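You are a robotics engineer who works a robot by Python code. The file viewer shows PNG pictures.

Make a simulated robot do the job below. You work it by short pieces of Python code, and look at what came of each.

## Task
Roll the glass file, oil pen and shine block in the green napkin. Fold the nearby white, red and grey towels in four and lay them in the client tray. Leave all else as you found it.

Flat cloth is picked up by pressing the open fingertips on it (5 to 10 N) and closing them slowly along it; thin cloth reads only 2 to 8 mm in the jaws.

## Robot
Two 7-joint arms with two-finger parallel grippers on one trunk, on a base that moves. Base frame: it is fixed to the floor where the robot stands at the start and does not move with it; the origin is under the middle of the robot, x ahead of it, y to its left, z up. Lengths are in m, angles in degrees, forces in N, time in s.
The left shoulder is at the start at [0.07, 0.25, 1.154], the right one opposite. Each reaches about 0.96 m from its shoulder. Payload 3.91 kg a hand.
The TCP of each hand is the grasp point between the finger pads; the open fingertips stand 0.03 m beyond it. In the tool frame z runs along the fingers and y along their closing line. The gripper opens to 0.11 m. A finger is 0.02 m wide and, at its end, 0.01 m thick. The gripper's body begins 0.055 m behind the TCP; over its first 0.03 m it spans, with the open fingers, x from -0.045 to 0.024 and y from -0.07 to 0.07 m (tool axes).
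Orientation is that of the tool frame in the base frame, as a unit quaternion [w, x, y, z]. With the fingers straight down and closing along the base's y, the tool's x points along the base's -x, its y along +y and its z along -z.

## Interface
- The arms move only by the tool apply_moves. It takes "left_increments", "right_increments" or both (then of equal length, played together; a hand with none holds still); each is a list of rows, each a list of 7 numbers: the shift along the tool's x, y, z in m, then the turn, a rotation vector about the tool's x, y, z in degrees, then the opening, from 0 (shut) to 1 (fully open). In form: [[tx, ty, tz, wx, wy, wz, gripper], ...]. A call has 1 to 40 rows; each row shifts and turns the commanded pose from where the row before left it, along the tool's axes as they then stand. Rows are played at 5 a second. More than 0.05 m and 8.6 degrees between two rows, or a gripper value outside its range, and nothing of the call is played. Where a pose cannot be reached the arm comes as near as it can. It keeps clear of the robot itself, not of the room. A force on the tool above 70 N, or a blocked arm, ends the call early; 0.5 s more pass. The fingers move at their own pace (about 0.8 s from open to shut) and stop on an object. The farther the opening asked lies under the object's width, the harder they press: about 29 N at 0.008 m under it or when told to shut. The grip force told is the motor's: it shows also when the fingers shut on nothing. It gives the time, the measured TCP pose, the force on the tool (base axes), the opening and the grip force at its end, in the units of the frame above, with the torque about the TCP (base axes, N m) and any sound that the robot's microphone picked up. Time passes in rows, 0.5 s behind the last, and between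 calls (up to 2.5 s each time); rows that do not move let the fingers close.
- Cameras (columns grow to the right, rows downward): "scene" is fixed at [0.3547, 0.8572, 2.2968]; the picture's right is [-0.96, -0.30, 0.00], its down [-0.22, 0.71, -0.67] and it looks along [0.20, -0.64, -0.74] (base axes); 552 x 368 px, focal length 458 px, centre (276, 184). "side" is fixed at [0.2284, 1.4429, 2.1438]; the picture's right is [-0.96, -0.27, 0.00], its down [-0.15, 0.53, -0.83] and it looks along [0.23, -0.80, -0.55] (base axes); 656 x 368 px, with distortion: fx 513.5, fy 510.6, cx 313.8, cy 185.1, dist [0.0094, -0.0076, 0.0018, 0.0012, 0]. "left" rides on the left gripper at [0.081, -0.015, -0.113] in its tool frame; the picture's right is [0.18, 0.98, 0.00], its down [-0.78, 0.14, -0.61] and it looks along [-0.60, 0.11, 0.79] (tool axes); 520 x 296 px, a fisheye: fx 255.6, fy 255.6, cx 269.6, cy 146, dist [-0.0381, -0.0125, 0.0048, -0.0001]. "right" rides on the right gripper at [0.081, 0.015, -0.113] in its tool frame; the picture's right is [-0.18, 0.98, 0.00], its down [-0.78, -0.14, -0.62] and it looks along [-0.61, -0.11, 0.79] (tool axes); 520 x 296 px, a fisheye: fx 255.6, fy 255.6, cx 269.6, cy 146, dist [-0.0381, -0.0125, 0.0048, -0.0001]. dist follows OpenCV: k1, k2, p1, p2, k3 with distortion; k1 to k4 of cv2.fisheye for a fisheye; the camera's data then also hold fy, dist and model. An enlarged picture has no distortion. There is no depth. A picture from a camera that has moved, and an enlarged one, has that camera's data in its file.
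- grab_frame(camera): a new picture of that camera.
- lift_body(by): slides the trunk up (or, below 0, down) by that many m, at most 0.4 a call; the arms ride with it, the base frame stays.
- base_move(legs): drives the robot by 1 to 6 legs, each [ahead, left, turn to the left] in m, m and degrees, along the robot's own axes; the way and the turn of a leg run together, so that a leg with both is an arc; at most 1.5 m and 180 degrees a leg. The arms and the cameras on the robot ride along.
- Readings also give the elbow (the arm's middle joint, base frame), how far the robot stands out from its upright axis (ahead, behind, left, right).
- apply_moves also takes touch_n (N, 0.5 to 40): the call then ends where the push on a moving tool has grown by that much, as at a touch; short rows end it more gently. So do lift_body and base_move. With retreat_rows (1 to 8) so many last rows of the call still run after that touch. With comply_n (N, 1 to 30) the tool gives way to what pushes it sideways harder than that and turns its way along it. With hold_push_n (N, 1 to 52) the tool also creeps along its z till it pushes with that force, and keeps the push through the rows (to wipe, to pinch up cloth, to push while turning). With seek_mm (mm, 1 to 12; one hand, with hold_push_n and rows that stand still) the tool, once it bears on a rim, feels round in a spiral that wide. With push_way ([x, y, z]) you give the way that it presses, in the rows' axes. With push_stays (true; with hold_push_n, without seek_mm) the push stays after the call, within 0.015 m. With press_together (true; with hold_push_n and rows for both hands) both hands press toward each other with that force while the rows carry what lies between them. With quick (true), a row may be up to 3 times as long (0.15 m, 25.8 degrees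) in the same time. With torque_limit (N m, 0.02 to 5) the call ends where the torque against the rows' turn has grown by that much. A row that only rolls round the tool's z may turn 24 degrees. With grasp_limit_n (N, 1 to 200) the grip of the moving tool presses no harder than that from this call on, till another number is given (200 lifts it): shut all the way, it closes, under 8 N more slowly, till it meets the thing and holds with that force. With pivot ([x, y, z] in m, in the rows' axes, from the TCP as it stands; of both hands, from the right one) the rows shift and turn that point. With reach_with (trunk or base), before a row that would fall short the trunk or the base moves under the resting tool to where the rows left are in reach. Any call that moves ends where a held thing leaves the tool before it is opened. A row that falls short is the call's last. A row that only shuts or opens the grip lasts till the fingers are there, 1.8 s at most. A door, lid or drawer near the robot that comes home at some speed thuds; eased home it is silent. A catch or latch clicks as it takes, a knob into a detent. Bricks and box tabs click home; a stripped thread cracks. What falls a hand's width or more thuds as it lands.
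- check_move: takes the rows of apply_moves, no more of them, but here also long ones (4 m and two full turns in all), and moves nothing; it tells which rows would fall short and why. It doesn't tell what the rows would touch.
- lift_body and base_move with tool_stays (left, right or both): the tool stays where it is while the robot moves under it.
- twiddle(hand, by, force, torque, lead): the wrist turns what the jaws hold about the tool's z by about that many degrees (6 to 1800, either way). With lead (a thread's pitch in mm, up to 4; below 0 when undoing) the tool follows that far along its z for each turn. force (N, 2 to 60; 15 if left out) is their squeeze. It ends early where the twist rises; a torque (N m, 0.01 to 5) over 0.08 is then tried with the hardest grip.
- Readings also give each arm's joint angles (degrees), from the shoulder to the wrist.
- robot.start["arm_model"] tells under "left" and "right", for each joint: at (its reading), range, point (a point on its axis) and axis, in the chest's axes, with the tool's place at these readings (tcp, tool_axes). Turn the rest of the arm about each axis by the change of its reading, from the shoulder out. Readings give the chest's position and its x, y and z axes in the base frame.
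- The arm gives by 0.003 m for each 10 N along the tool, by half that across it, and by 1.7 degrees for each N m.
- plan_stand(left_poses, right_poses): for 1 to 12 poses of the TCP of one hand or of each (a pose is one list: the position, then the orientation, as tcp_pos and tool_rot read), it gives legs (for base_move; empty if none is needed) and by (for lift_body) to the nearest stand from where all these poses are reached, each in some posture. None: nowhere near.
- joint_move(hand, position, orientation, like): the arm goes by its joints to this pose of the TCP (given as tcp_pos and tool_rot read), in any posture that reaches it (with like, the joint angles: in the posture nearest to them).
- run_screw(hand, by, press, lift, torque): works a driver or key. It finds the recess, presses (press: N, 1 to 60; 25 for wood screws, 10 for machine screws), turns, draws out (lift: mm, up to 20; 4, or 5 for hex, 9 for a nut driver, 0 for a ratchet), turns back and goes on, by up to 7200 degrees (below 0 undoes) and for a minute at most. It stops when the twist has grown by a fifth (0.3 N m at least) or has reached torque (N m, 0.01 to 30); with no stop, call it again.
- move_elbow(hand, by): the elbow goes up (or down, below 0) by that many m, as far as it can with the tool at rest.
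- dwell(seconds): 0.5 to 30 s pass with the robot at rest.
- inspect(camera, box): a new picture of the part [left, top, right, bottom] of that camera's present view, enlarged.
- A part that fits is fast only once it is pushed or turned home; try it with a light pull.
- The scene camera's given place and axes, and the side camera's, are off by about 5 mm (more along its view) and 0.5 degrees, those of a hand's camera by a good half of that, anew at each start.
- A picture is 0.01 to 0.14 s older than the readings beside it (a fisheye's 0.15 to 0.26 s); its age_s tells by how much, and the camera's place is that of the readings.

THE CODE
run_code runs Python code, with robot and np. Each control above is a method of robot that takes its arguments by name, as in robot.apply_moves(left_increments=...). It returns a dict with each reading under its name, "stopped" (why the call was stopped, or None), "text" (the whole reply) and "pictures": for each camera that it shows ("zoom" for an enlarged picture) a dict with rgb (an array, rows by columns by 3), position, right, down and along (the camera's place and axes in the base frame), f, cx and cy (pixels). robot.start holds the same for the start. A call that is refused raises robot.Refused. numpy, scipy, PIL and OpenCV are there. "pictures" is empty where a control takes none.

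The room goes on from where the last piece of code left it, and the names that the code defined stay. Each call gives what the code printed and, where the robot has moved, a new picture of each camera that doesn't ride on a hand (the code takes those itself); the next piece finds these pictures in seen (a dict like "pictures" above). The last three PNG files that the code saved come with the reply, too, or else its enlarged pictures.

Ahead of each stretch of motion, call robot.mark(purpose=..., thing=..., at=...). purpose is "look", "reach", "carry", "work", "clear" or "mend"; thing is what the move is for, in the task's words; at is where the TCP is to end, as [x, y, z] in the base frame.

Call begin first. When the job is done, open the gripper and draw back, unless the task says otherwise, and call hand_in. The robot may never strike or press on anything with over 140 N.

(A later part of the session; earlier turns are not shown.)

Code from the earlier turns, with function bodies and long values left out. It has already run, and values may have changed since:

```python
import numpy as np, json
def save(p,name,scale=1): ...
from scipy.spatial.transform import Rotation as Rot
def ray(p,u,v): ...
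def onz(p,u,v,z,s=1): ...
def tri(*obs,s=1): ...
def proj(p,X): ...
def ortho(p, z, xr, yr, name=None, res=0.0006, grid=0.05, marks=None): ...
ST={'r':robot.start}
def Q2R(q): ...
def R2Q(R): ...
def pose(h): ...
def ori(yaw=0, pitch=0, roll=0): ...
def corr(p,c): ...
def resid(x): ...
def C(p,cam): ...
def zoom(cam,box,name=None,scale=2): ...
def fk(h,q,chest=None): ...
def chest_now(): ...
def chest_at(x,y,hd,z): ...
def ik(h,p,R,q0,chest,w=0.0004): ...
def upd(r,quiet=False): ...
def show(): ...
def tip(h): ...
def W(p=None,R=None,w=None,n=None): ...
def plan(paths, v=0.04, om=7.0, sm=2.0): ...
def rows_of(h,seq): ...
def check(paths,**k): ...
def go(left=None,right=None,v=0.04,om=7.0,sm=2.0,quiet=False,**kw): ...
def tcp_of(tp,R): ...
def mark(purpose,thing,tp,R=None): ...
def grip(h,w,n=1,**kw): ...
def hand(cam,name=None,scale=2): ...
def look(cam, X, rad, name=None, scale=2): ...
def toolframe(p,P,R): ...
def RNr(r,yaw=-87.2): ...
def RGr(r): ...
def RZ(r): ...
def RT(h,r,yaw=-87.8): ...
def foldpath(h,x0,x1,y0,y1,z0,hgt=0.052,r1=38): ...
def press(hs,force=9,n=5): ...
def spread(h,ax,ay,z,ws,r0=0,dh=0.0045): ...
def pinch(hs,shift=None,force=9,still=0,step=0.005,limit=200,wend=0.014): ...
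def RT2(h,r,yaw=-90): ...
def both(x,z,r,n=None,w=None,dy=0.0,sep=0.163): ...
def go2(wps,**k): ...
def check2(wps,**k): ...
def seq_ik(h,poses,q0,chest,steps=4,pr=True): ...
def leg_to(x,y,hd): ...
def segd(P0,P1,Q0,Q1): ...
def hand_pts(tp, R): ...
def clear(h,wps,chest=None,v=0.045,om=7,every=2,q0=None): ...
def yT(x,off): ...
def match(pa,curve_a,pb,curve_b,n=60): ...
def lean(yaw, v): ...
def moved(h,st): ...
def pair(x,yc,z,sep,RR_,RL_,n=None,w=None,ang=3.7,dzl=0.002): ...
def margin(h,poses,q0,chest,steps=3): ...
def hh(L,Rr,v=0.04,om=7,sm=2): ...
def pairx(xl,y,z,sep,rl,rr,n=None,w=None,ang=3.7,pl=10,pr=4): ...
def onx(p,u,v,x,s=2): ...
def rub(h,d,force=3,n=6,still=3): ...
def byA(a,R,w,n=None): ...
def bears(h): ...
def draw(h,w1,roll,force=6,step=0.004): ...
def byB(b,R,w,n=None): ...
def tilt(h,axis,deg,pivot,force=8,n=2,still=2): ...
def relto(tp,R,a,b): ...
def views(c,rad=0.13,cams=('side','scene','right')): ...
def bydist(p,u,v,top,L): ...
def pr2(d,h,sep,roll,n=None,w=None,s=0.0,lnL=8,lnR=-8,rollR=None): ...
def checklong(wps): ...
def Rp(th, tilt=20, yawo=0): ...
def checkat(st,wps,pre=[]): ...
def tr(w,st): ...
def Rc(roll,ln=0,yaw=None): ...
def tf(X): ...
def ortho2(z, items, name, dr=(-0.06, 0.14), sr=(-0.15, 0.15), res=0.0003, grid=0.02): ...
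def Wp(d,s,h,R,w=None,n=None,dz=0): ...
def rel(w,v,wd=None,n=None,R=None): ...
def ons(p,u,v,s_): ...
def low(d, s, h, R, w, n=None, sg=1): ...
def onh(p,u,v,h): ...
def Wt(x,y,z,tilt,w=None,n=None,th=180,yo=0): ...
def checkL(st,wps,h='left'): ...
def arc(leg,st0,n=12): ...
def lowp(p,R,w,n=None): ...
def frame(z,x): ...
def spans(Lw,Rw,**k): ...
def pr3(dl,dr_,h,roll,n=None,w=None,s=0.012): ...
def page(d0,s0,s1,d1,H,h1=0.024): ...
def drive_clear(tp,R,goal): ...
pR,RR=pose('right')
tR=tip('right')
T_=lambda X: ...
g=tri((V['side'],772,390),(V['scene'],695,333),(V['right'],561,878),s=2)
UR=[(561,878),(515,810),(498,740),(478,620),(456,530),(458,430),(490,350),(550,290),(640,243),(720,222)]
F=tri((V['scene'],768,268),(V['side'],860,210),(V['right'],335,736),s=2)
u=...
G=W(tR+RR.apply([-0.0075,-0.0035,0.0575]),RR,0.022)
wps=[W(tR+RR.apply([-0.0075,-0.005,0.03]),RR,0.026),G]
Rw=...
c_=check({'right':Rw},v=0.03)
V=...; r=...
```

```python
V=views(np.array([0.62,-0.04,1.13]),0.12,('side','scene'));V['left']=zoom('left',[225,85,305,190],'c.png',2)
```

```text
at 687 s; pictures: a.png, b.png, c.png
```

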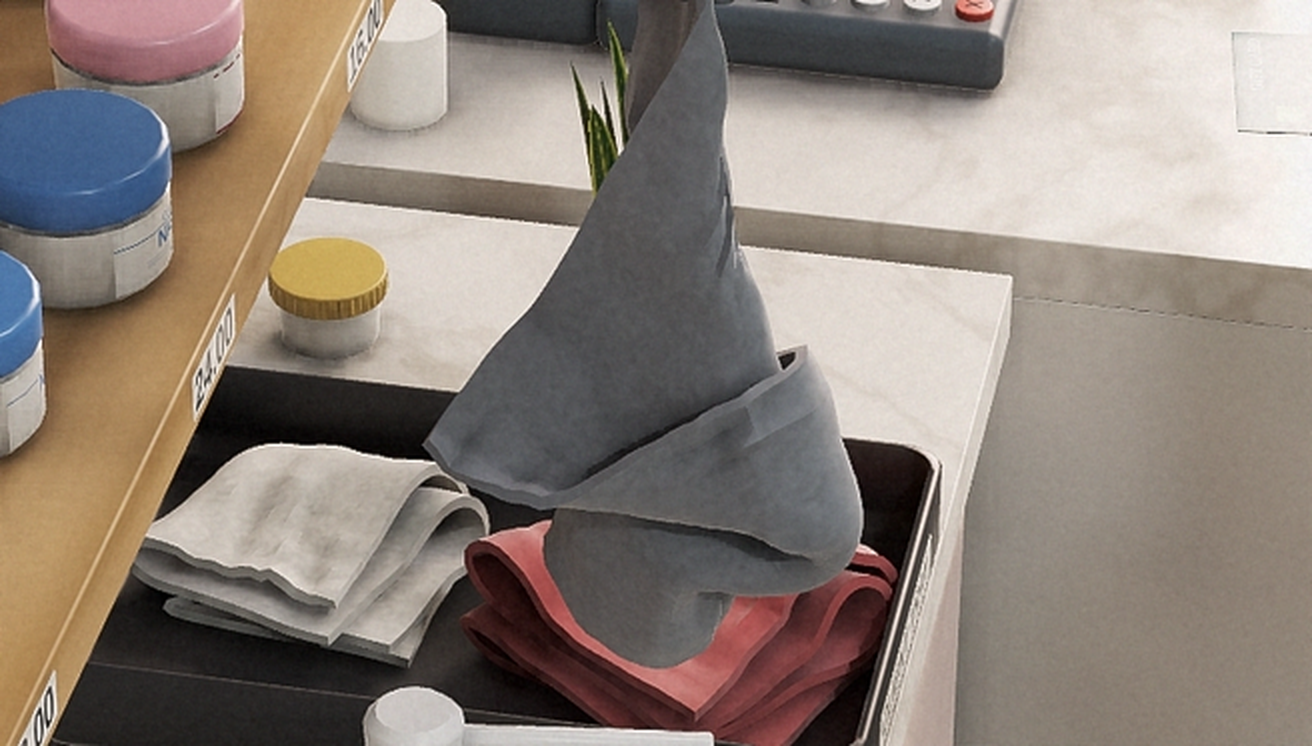

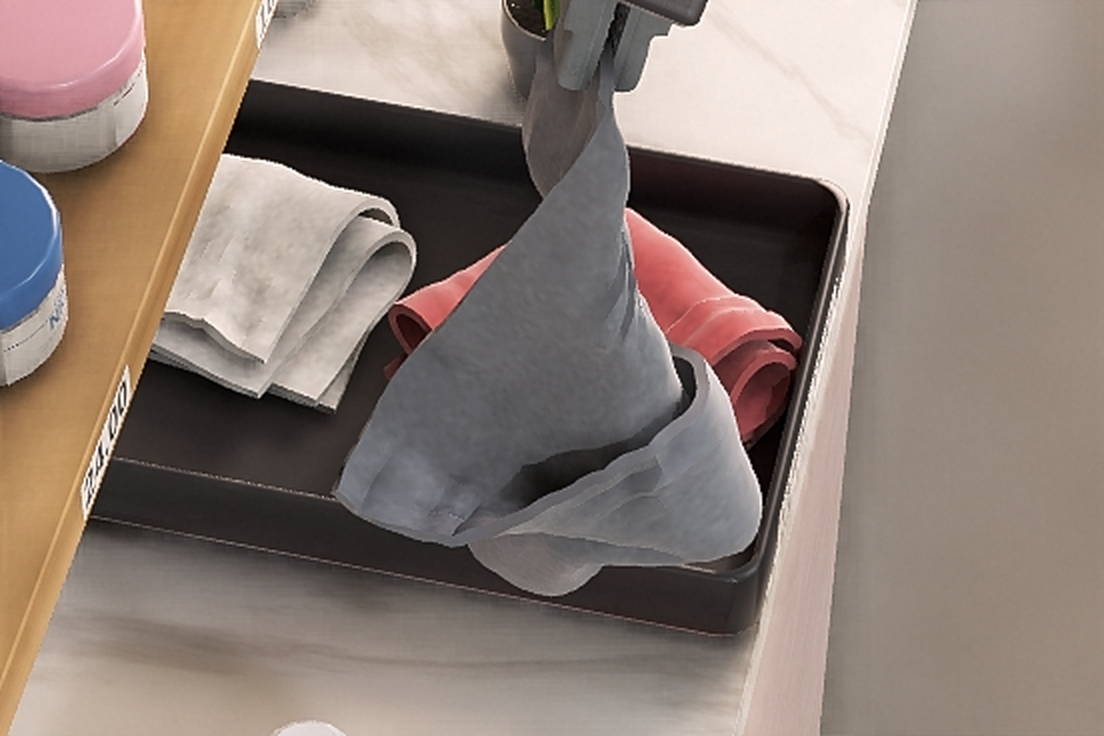

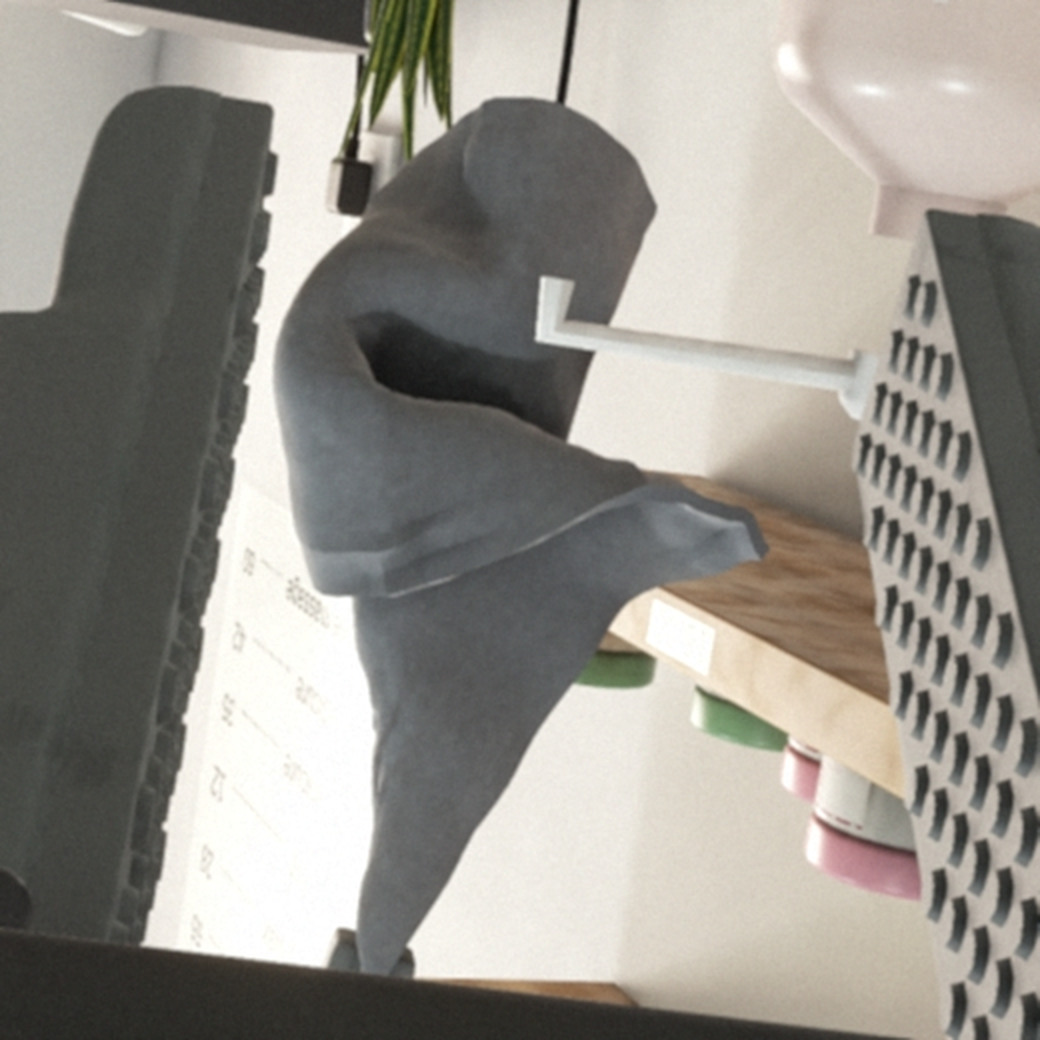

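```python
V['right']=zoom('right',[170,0,370,150],'a.png',2)
```

```text
at 687 s; pictures: a.png
```

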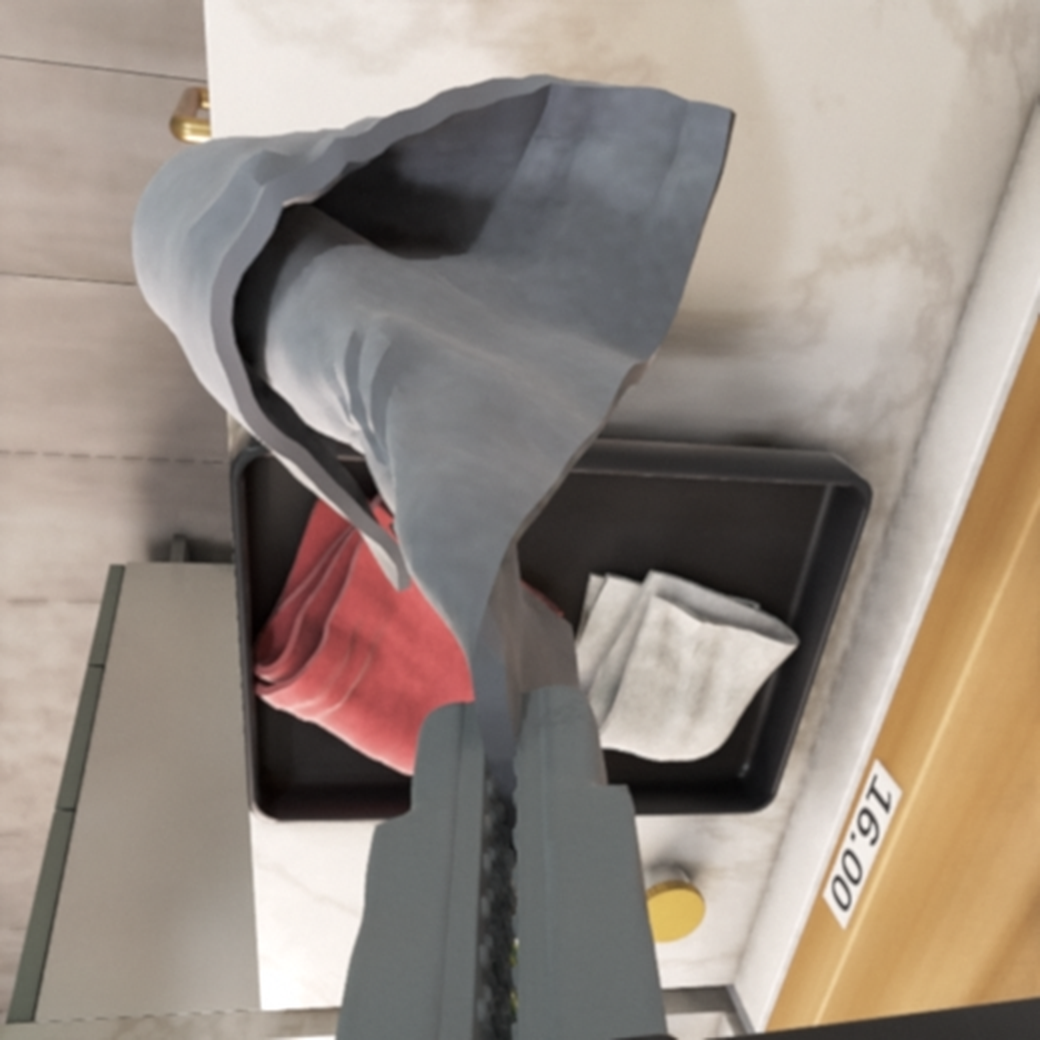

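```python
cA=tri((V['side'],425,444),(V['scene'],334,493),(V['right'],733,112),(V['left'],765,552),s=2);print(cA)
ER=[(733,112),(712,215),(680,300),(650,370),(590,440),(545,510),(503,560),(485,620),(492,700)]
e=match(V['side'],[(450,408),(485,360),(525,312),(560,262),(595,195),(630,138),(665,75),(695,15)],V['right'],ER)
pR,RR=pose('right');tR=tip('right')
P=np.array([cA[0]]+e+[tR+RR.apply([0.01,0,-0.019])]);print('edge length to the finger',np.linalg.norm(np.diff(P,axis=0),axis=1).cumsum())
dn=match(V['side'],[(442,465),(475,488),(520,500),(555,500)],V['right'],[(733,112),(690,98),(620,88),(550,80),(470,90)])
print([((u-cA[0])/np.linalg.norm(u-cA[0])).round(2) for u in e[:3]+dn])
```

```text
(array([0.6736, 0.0291, 1.135 ]), [0.0058, 0.0022, 0.0053, 0.0001])
(450, 408) [733. 112.] (array([0.6662, 0.0286, 1.1521]), [0.0041, 0.0041])
(485, 360) [720. 177.] (array([0.6596, 0.0183, 1.1658]), [0.002, 0.002])
(525, 312) [698. 252.] (array([0.6519, 0.0069, 1.1791]), [0.0001, 0.0001])
(560, 262) [656. 355.] (array([ 0.6453, -0.01  ,  1.1885]), [0.0001, 0.0001])
(595, 195) [639. 383.] (array([ 0.6336, -0.009 ,  1.2159]), [0.0002, 0.0002])
(630, 138) [603. 425.] (array([ 0.6225, -0.0108,  1.2373]), [0.0002, 0.0002])
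(665, 75) [571. 470.] (array([ 0.6115, -0.0103,  1.262 ]), [0.0001, 0.0001])
(695, 15) [540. 516.] (array([ 0.6019, -0.0084,  1.2858]), [0.0, 0.0])
edge length to the finger [0.0186 0.0369 0.0561 0.0766 0.1063 0.1305 0.1576 0.1833 0.2138]
(442, 465) [733. 112.] (array([0.6717, 0.0278, 1.13  ]), [0.0017, 0.0017])
(475, 488) [694.  99.] (array([0.6624, 0.0283, 1.1241]), [0.0001, 0.0001])
(520, 500) [627.  89.] (array([0.6477, 0.0274, 1.1216]), [0.0, 0.0])
(555, 500) [578.  83.] (array([0.6363, 0.0266, 1.1232]), [0.0001, 0.0001])
[array([-0.4 , -0.03,  0.92]), array([-0.39, -0.3 ,  0.87]), array([-0.4 , -0.41,  0.82]), array([-0.35, -0.23, -0.91]), array([-0.71, -0.05, -0.7 ]), array([-0.89, -0.06, -0.46]), array([-0.95, -0.06, -0.3 ])]
at 687 s; pictures: none, as the robot has not moved
```

```python
Rw=[W((0.48,0.0,1.27),ori(-45,8,6)),W((0.45,0.14,1.245),ori(-10,15,2)),W((0.475,0.25,1.21),ori(25,22,0))]
c_=check({'right':Rw},v=0.035);clear('right',Rw);hh([W()],Rw)
mark('carry','grey towel',Rw[-1]['p'],Rw[-1]['R'])
if 'every row' in c_['text']:
    r=go(right=Rw,v=0.035,om=6)
```

```text
16 rows: right hand would fall short: row 1, 2, 3, 4, 5 (row 1: joint 1, 6 at its end (1 is at the shoulder); short by 0.005 m and 1.0 degrees; another posture of the arm reaches the last pose; with reach_with the robot looks for a place from which the rows are in reach)
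end q [ 153.   63. -120.  129.  -71.   85. -120.] joint margin 0.0
   nozzle (np.float64(0.185), 'hand', 6, array([ 0.308, -0.219,  1.274]))
   lotion (np.float64(0.258), 'hand', 0, array([ 0.311, -0.216,  1.279]))
   shelf (np.float64(0.137), 'hand', 0, array([ 0.311, -0.216,  1.279]))
   plant (np.float64(0.39), 'hand', 0, array([ 0.311, -0.216,  1.279]))
   roll (np.float64(0.459), 'hand', 15, array([ 0.356, -0.149,  1.364]))
   counter (np.float64(0.329), 'hand', 15, array([ 0.356, -0.149,  1.364]))
   chest (np.float64(0.365), 'hand', 15, array([ 0.356, -0.149,  1.364]))
   rim (np.float64(0.356), 'hand', 0, array([ 0.311, -0.216,  1.279]))
hand-hand clearance (np.float64(0.251), 15)
at 687 s; pictures: scene, side
```

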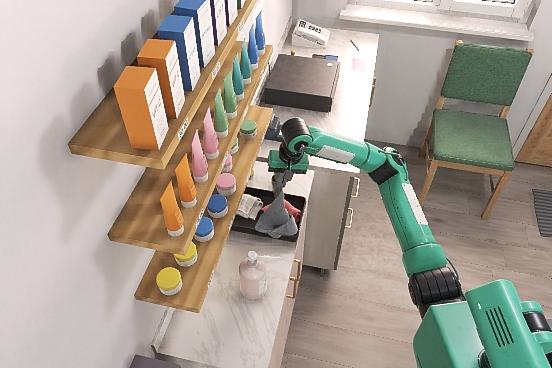

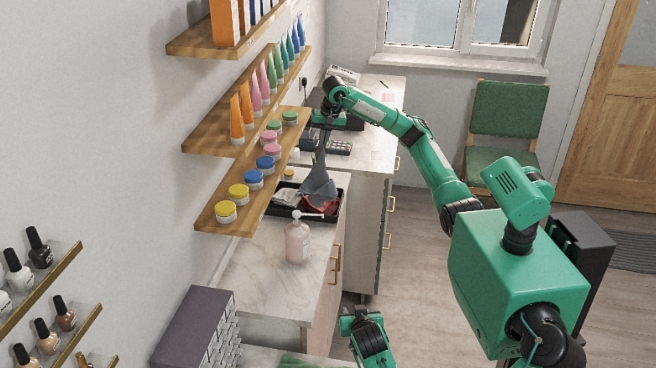

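```python
V=views(np.array([0.45,0.27,1.09]),0.13,('side','scene'));V['left']=zoom('left',[170,20,370,190],'c.png',2)
```

```text
at 687 s; pictures: a.png, b.png, c.png
```

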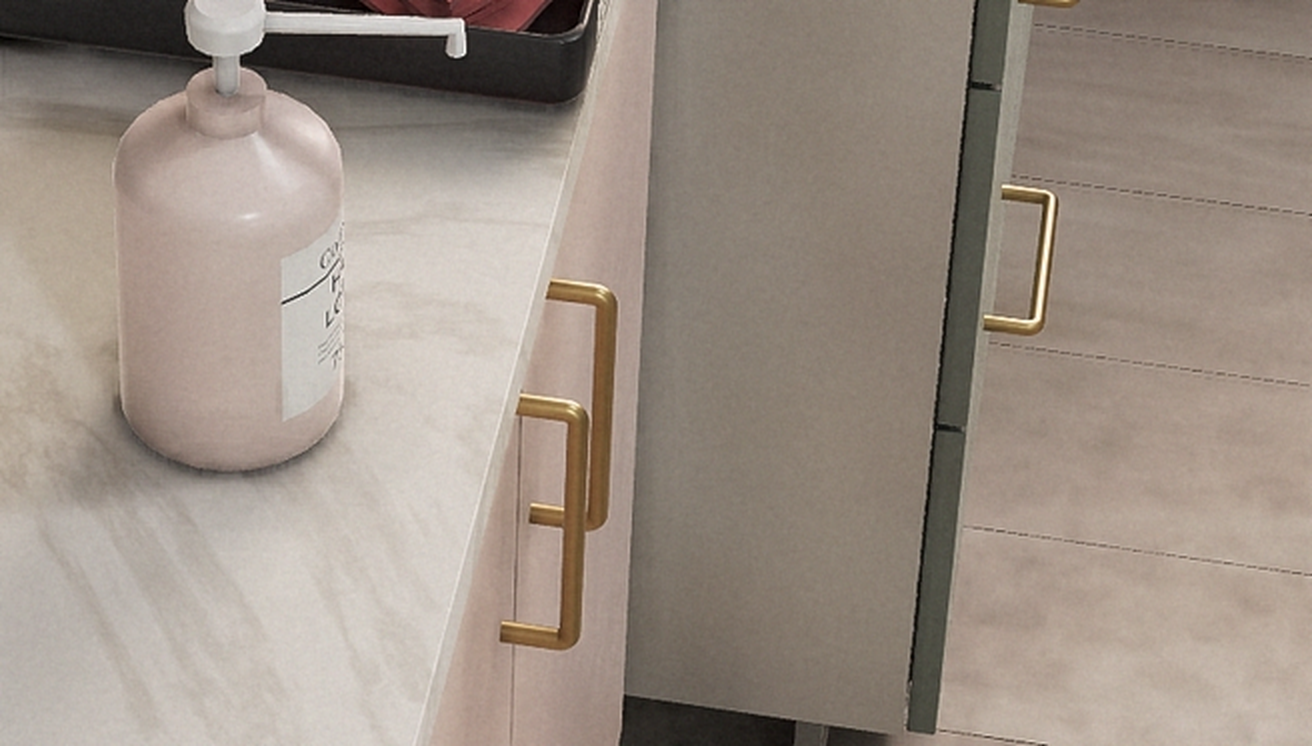

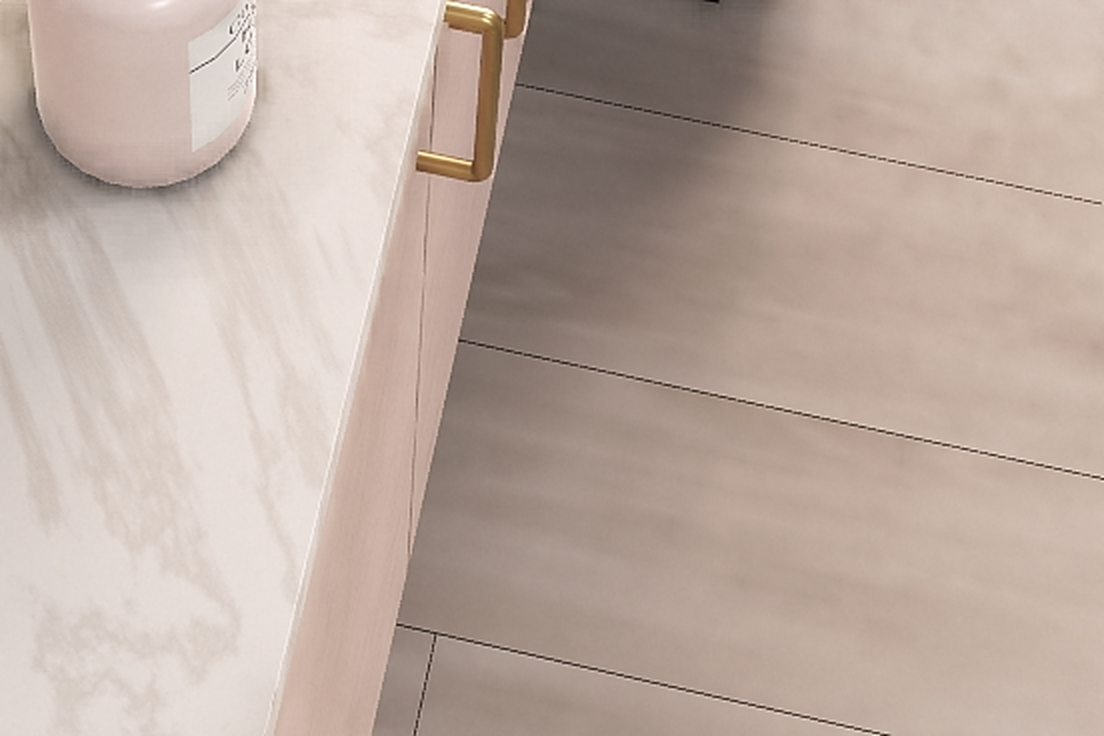

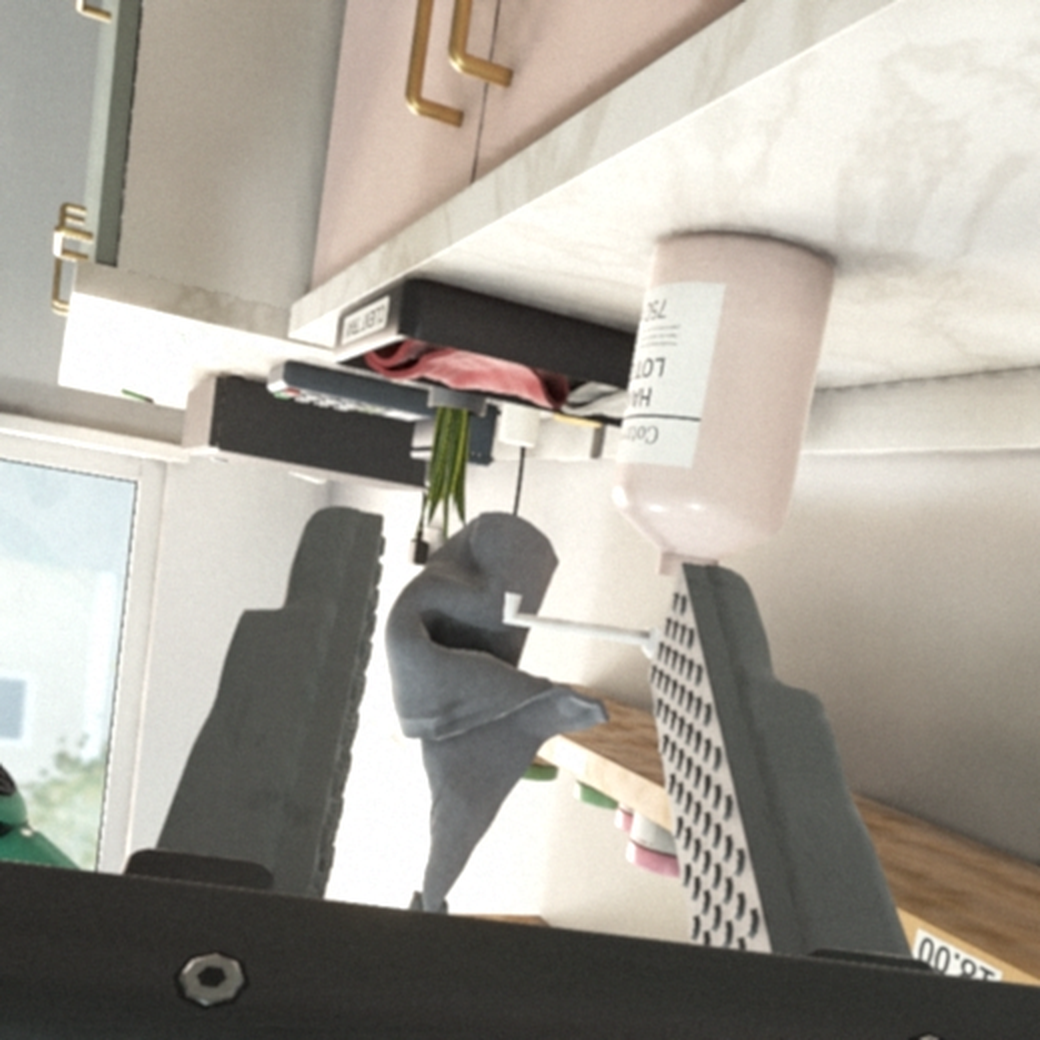

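```python
Rw=[W((0.50,0.0,1.25),ori(-55,0,20)),W((0.46,0.14,1.23),ori(-12,12,10)),W((0.475,0.25,1.21),ori(25,22,0))]
c_=check({'right':Rw},v=0.035,om=6);clear('right',Rw);hh([W()],Rw)
if 'every row' in c_['text']:
    r=go(right=Rw,v=0.035,om=6)
```

```text
20 rows: right hand would fall short: row 2, 3, 4 (row 2: joint 1, 6 at its end (1 is at the shoulder); short by 0.026 m and 4.0 degrees; another posture of the arm reaches the last pose; with reach_with the robot looks for a place from which the rows are in reach)
end q [  -6.  128.   33.  129.  -63.   69. -126.] joint margin 0.0
   nozzle (np.float64(0.162), 'hand', 6, array([ 0.243, -0.246,  1.281]))
   lotion (np.float64(0.25), 'hand', 6, array([ 0.243, -0.246,  1.281]))
   shelf (np.float64(0.137), 'hand', 0, array([ 0.31 , -0.219,  1.271]))
   plant (np.float64(0.39), 'hand', 0, array([ 0.31 , -0.219,  1.271]))
   roll (np.float64(0.459), 'hand', 16, array([ 0.287, -0.136,  1.444]))
   counter (np.float64(0.329), 'hand', 16, array([ 0.287, -0.136,  1.444]))
   chest (np.float64(0.365), 'hand', 16, array([ 0.287, -0.136,  1.444]))
   rim (np.float64(0.35), 'hand', 2, array([ 0.282, -0.24 ,  1.22 ]))
hand-hand clearance (np.float64(0.251), 16)
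at 687 s; pictures: scene, side
```

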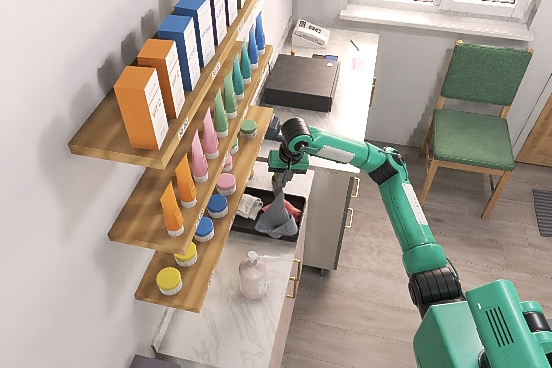

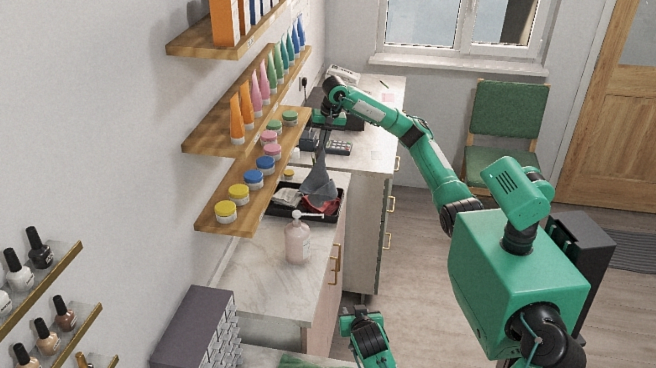

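```python
cands=[[W((0.53,0.0,1.24),ori(-62,-10,5)),W((0.48,0.12,1.22),ori(-25,-2,10)),W((0.475,0.25,1.21),ori(25,22,0))],
[W((0.52,0.02,1.25),ori(-62,-6,0)),W((0.48,0.13,1.22),ori(-22,4,4)),W((0.475,0.25,1.21),ori(25,22,0))],
[W((0.52,0.0,1.22),ori(-60,-12,10)),W((0.47,0.13,1.21),ori(-20,4,12)),W((0.475,0.25,1.21),ori(25,22,0))]]
ok=[]
for c in cands:
    c_=check({'right':c},v=0.035,om=6);ok.append('every row' in c_['text'])
print(ok)
```

```text
21 rows: right hand would fall short: row 2, 3, 4 (row 2: joint 1, 6 at its end (1 is at the shoulder); short by 0.023 m and 4.0 degrees; another posture of the arm reaches the last pose; with reach_with the robot looks for a place from which the rows are in reach)
21 rows: right hand would fall short: row 2, 3, 4 (row 2: joint 1, 6 at its end (1 is at the shoulder); short by 0.024 m and 4.0 degrees; another posture of the arm reaches the last pose; with reach_with the robot looks for a place from which the rows are in reach)
21 rows: right hand would fall short: row 2, 3, 4 (row 2: joint 1, 6 at its end (1 is at the shoulder); short by 0.024 m and 4.0 degrees; another posture of the arm reaches the last pose; with reach_with the robot looks for a place from which the rows are in reach)
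[False, False, False]
at 687 s; pictures: scene, side
```

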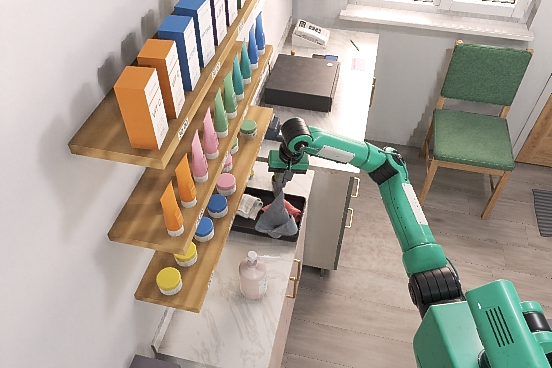

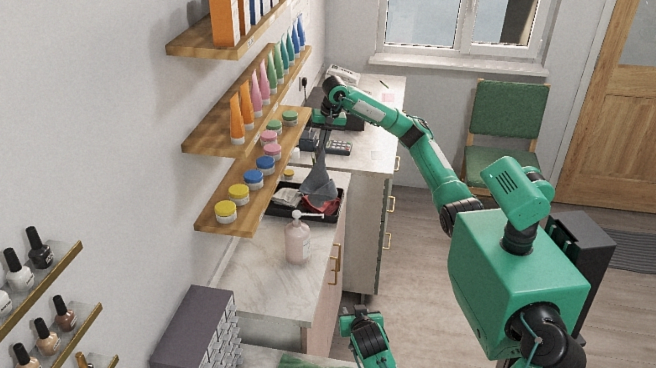

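```python
cands=[[W((0.52,-0.02,1.20),ori(-55,6,5)),W((0.46,0.12,1.20),ori(-15,12,3)),W((0.475,0.25,1.20),ori(25,22,0))],
[W((0.50,0.0,1.22),ori(-50,6,0)),W((0.46,0.13,1.21),ori(-15,12,0)),W((0.475,0.25,1.20),ori(25,22,0))],
[W((0.52,-0.03,1.18),ori(-60,6,8)),W((0.46,0.10,1.18),ori(-20,12,5)),W((0.475,0.25,1.19),ori(25,22,0))]]
ok=[]
for c in cands:
    c_=check({'right':c},v=0.035,om=6);ok.append('every row' in c_['text'])
print(ok)
if any(ok):
    Rw=cands[ok.index(True)];clear('right',Rw)
    mark('carry','grey towel',Rw[-1]['p'],Rw[-1]['R'])
    r=go(right=Rw,v=0.035,om=6)
```

```text
19 rows: right hand would fall short: row 2, 3, 4 (row 2: joint 1, 6 at its end (1 is at the shoulder); short by 0.026 m and 3.0 degrees; another posture of the arm reaches the last pose; with reach_with the robot looks for a place from which the rows are in reach)
19 rows: right hand would fall short: row 1, 2, 3, 4 (row 1: joint 1, 6 at its end (1 is at the shoulder); short by 0.004 m and 1.0 degrees; another posture of the arm reaches the last pose; with reach_with the robot looks for a place from which the rows are in reach)
20 rows: right hand would fall short: row 2, 3, 4, 5 (row 2: joint 1, 6 at its end (1 is at the shoulder); short by 0.026 m and 2.0 degrees; another posture of the arm reaches the last pose; with reach_with the robot looks for a place from which the rows are in reach)
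[False, False, False]
at 687 s; pictures: scene, side
```

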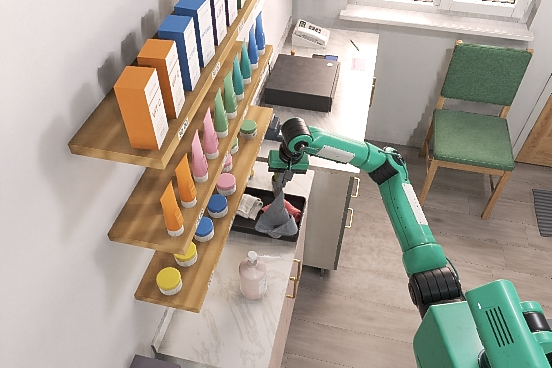

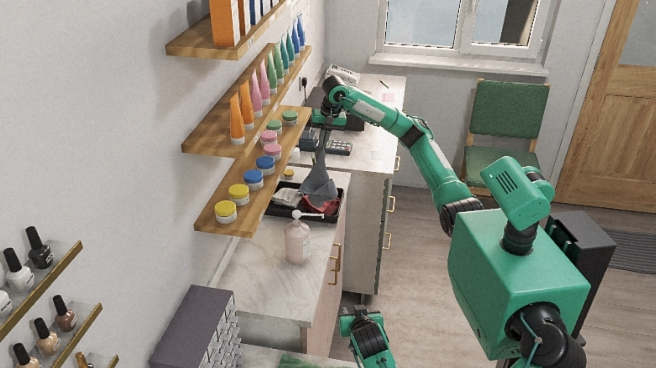

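```python
Rw=[W((0.49,0.01,1.26),ori(-46,8,4)),W((0.455,0.14,1.24),ori(-10,15,2)),W((0.475,0.25,1.21),ori(25,22,0))]
c_=check({'right':Rw},v=0.035,om=6)
mark('carry','grey towel',Rw[-1]['p'],Rw[-1]['R'])
r=go(right=Rw,v=0.035,om=6)
```

```text
18 rows: right hand would fall short: row 1, 2, 3, 4, 5 (row 1: joint 1, 6 at its end (1 is at the shoulder); short by 0.004 m and 1.0 degrees; another posture of the arm reaches the last pose; with reach_with the robot looks for a place from which the rows are in reach)
t 688.0 stopped None base [-0.0505, 0.3253, 24.5] chest z 1.1912
left tip [0.3844 0.4492 1.0519] z [ 0.33 -0.82 -0.47] y [ 0.93  0.37 -0.  ] F [0.9, 0.1, -0.4] w 0.0411 gf 0.1 q [46.7, 26.5, -46.0, 122.7, 83.4, -65.7, -18.2] elb [0.088, 0.8461, 0.9522]
right tip [ 0.6058 -0.0459  1.2701] z [ 0.19 -0.03 -0.98] y [0.91 0.37 0.17] F [0.5, 0.2, -0.3] w 0.0029 gf 29.0 q [168.5, 79.1, -132.7, 93.4, -83.6, 116.0, -77.4] elb [0.3101, -0.2141, 1.277]
  > right hand out of reach, approached as far as the arm can: row 1 (row 1: joint 1, 6 at its end (1 is at the shoulder); short by 0.004 m and 1.0 degrees)
  > right joints allow a turn about the tool's z of: [250.0, -90.0]
at 688 s; pictures: scene, side
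```

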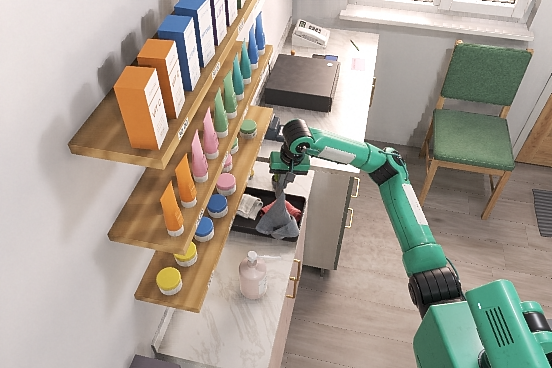

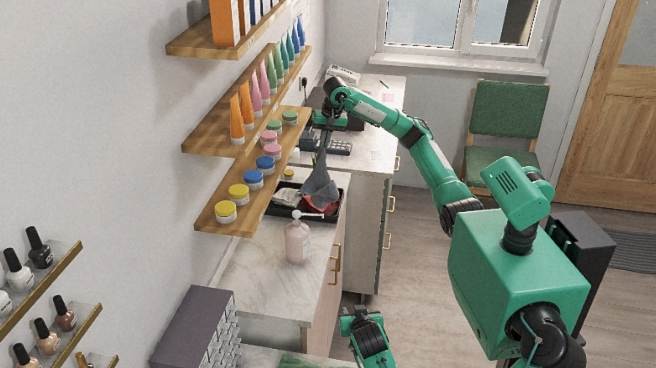

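```python
tR=tip('right');pR,RR=pose('right')
tests={'down':([0,0,-.06],None),'left':([0,.06,0],None),'back':([-.06,0,0],None),'back+down':([-.04,0,-.06],None),'back+left':([-.04,.06,0],None),'roll':([0,0,0],Rot.from_euler('x',12,degrees=True)),'roll-':([0,0,0],Rot.from_euler('x',-12,degrees=True)),'pitch':([0,0,0],Rot.from_euler('y',12,degrees=True)),'pitch-':([0,0,0],Rot.from_euler('y',-12,degrees=True))}
for k,(d_,Q) in tests.items():
    print(k,end=': ');c_=check({'right':[W(tR+d_,RR*Q if Q is not None else RR)]},v=0.03)
    q,e,a,el=ik('right',np.array(tcp_of(tR+d_,RR*Q if Q is not None else RR)),RR*Q if Q is not None else RR,np.array(ST['r']['right_joint angles']),chest_now());print('     ',q.round(),e,a)
```

```text
down: 4 rows: every row is in reach
      [ 167.   85. -135.   99.  -88.  113.  -76.] 0.0 0.0
left: 4 rows: every row is in reach
      [ 164.   73. -133.   96.  -78.  110.  -70.] 0.0 0.0
back: 4 rows: right hand would fall short: row 1, 2, 3, 4 (row 1: joint 1, 6 at its end (1 is at the shoulder); short by 0.008 m and 0.0 degrees; another posture of the arm reaches the last pose; with reach_with the robot looks for a place from which the rows are in reach)
      [ 170.   85. -129.  102.  -83.  115.  -71.] 0.0366 6.6
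back+down: 5 rows: right hand would fall short: row 2, 3, 4 (row 2: joint 1, 6 at its end (1 is at the shoulder); short by 0.018 m and 0.0 degrees; another posture of the arm reaches the last pose; with reach_with the robot looks for a place from which the rows are in reach)
      [ 170.   89. -133.  105.  -88.  115.  -72.] 0.0188 2.6
back+left: 5 rows: every row is in reach
      [ 169.   77. -132.  103.  -77.  115.  -65.] 0.0 0.0
roll: 4 rows: right hand would fall short: row 2 (row 2: joint 1, 6 at its end (1 is at the shoulder); short by 0.001 m and 5.0 degrees; another posture of the arm reaches the last pose; with reach_with the robot looks for a place from which the rows are in reach)
      [ 170.   69. -147.   86.  -74.  115.  -80.] 0.0047 0.6
roll-: 4 rows: every row is in reach
      [ 170.   86. -128.  100.  -90.  111.  -77.] 0.0 0.0
pitch: 4 rows: every row is in reach
      [ 167.   80. -132.   87.  -75.  115.  -79.] 0.0 0.0
pitch-: 4 rows: right hand would fall short: row 3 (row 3: joint 1, 6 at its end (1 is at the shoulder); short by 0.003 m and 4.0 degrees; another posture of the arm reaches the last pose; with reach_with the robot looks for a place from which the rows are in reach)
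      [ 170.   77. -137.   99.  -92.  115.  -75.] 0.0036 0.4
at 690 s; pictures: scene, side
```

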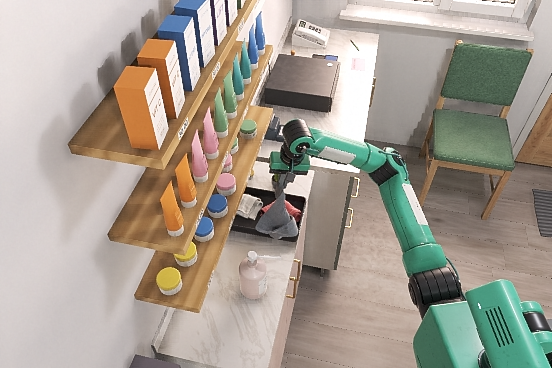

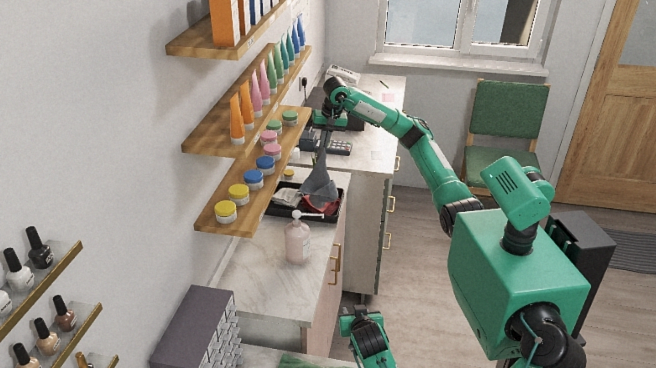

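```python
cands=[[W((0.555,0.02,1.27),ori(-62,5,15)),W((0.485,0.11,1.255),ori(-30,12,12)),W((0.47,0.19,1.23),ori(0,18,5)),W((0.475,0.25,1.21),ori(25,22,0))],
[W((0.565,0.02,1.27),ori(-64,5,12)),W((0.50,0.12,1.26),ori(-30,10,8)),W((0.475,0.19,1.23),ori(0,18,4)),W((0.475,0.25,1.21),ori(25,22,0))]]
ok=['every row' in check({'right':c},v=0.035,om=6)['text'] for c in cands]
if any(ok):
    Rw=cands[ok.index(True)];clear('right',Rw)
    r=go(right=Rw,v=0.035,om=6)
```

```text
19 rows: every row is in reach
19 rows: every row is in reach
end q [ 155.   62. -122.  129.  -71.   84. -120.] joint margin 0.0
   nozzle (np.float64(0.168), 'hand', 4, array([ 0.308, -0.22 ,  1.268]))
   lotion (np.float64(0.247), 'hand', 2, array([ 0.308, -0.221,  1.263]))
   shelf (np.float64(0.137), 'hand', 0, array([ 0.31 , -0.217,  1.277]))
   plant (np.float64(0.397), 'hand', 0, array([ 0.31 , -0.217,  1.277]))
   roll (np.float64(0.459), 'hand', 16, array([ 0.352, -0.149,  1.368]))
   counter (np.float64(0.329), 'hand', 16, array([ 0.352, -0.149,  1.368]))
   chest (np.float64(0.365), 'hand', 16, array([ 0.352, -0.149,  1.368]))
   rim (np.float64(0.357), 'hand', 0, array([ 0.31 , -0.217,  1.277]))
t 694.9 stopped None base [-0.0505, 0.3253, 24.6] chest z 1.1913
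left tip [0.3845 0.4493 1.0518] z [ 0.33 -0.82 -0.47] y [ 0.93  0.37 -0.  ] F [0.8, 0.2, 0.0] w 0.0411 gf 0.0 q [46.8, 26.4, -46.0, 122.7, 83.3, -65.7, -18.1] elb [0.088, 0.8461, 0.9522]
right tip [0.4765 0.2496 1.2114] z [ 0.34  0.16 -0.93] y [-0.42  0.91  0.  ] F [0.2, 0.0, -0.2] w 0.0029 gf 28.6 q [143.1, 65.2, -107.5, 128.9, -73.4, 90.5, -118.1] elb [0.3719, -0.147, 1.3361]
  > right joints allow a turn about the tool's z of: [290.0, -50.0]
at 695 s; pictures: scene, side
```

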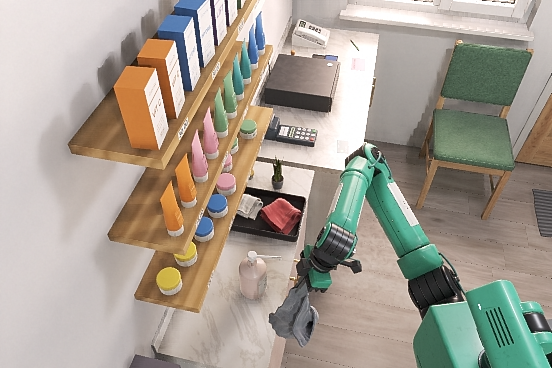

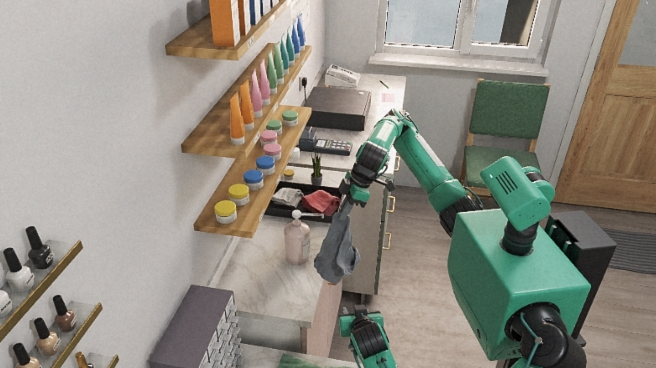

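```python
V=views(np.array([0.47,0.26,1.08]),0.13,('side','scene'));V['left']=zoom('left',[190,30,390,200],'c.png',2)
```

```text
at 697 s; pictures: a.png, b.png, c.png
```

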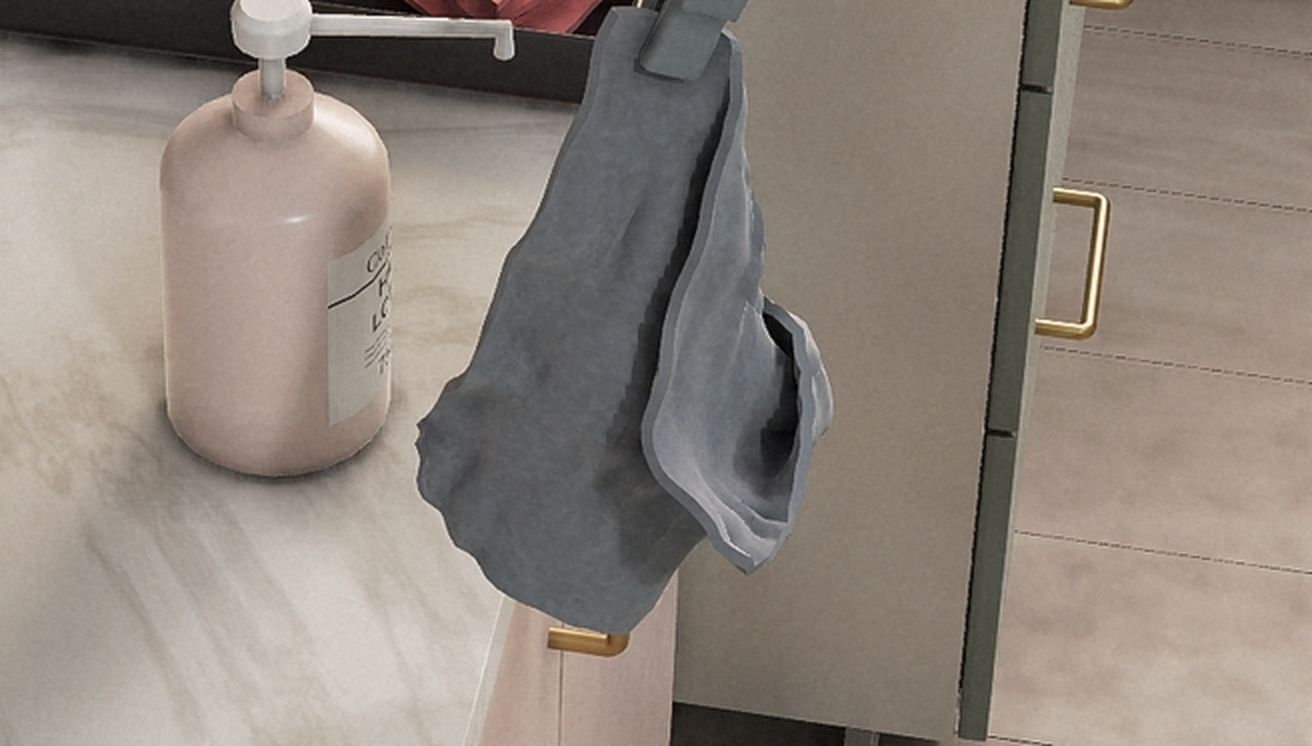

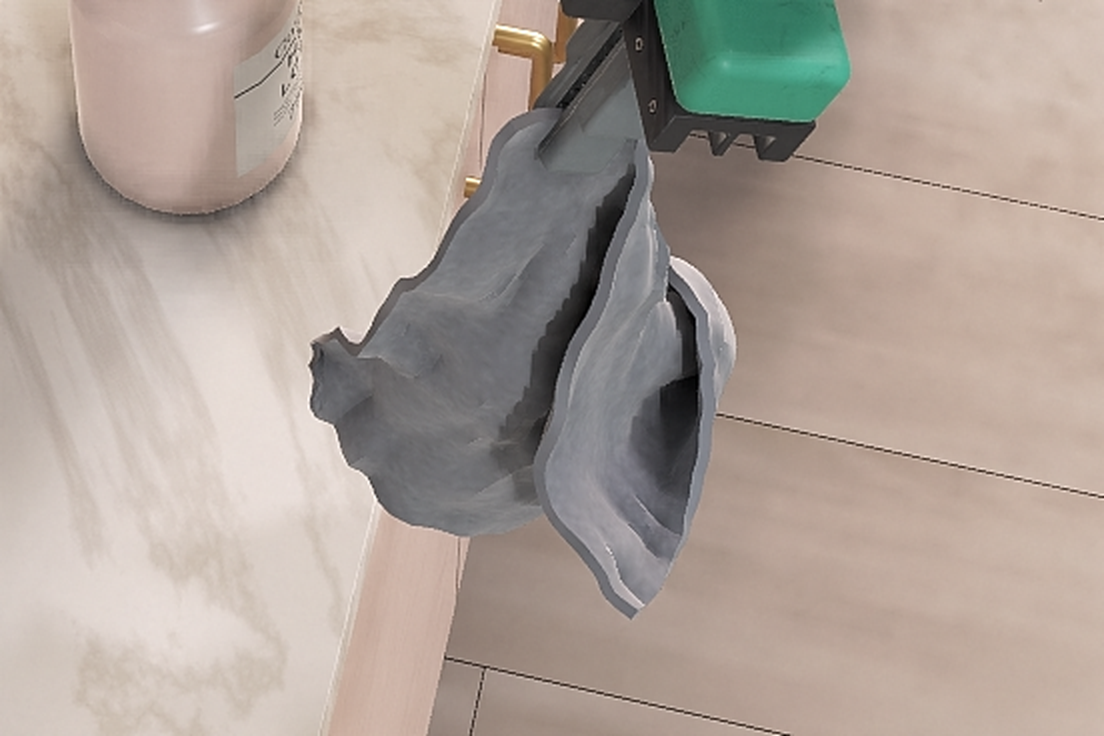

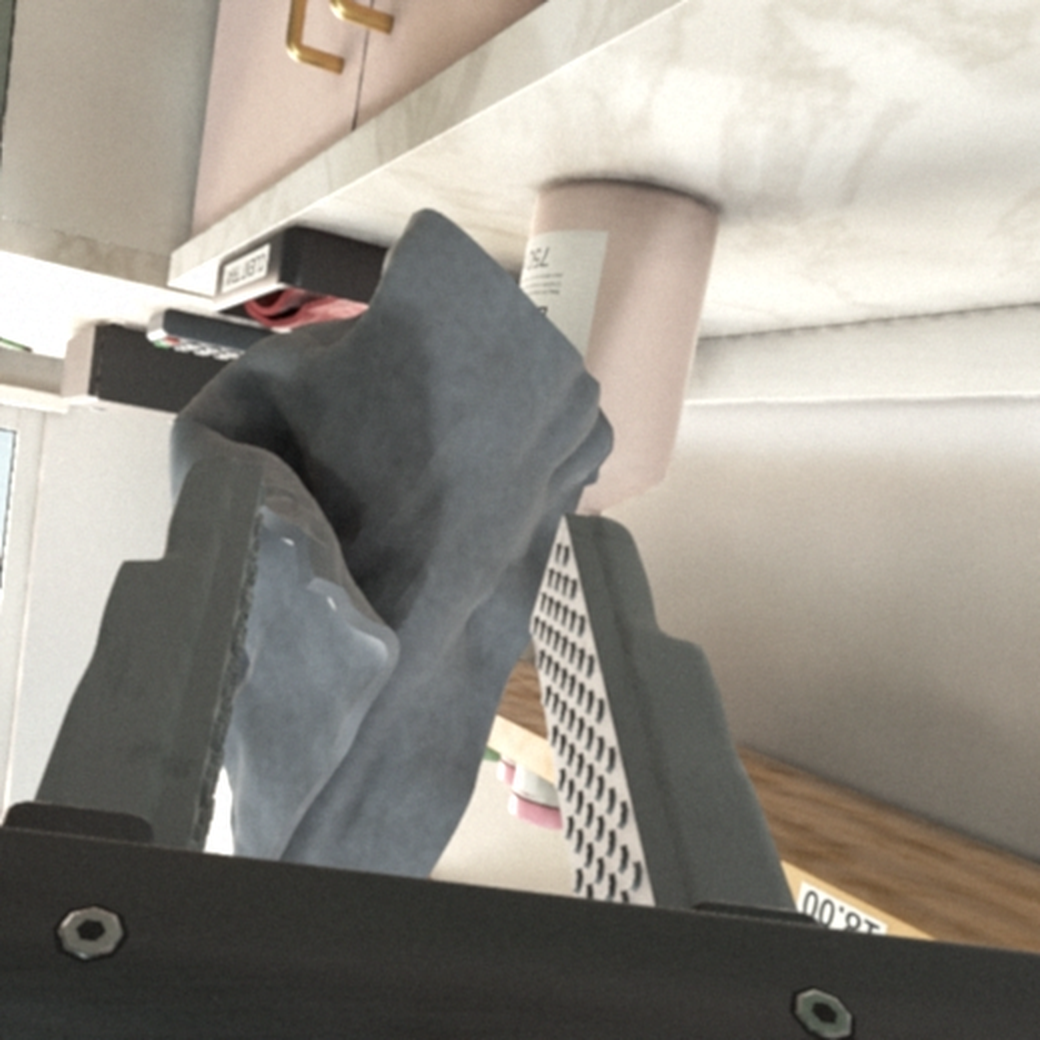

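```python
print(tri((V['side'],748,571),(V['scene'],633,614),s=2))
c0=tri((V['side'],748,571),(V['scene'],633,614),s=2)[0]
V=views(c0+[0,-0.01,0.015],0.05,('side','scene'))
p_=hand('right');print(proj(p_,c0[None]))
V['right']=zoom('right',[240,0,440,40],'c.png',2)
```

```text
(array([0.4242, 0.3243, 1.0583]), [0.0013, 0.0013])
[[339.4989 -18.8939]]
at 697 s; pictures: a.png, b.png, c.png
```

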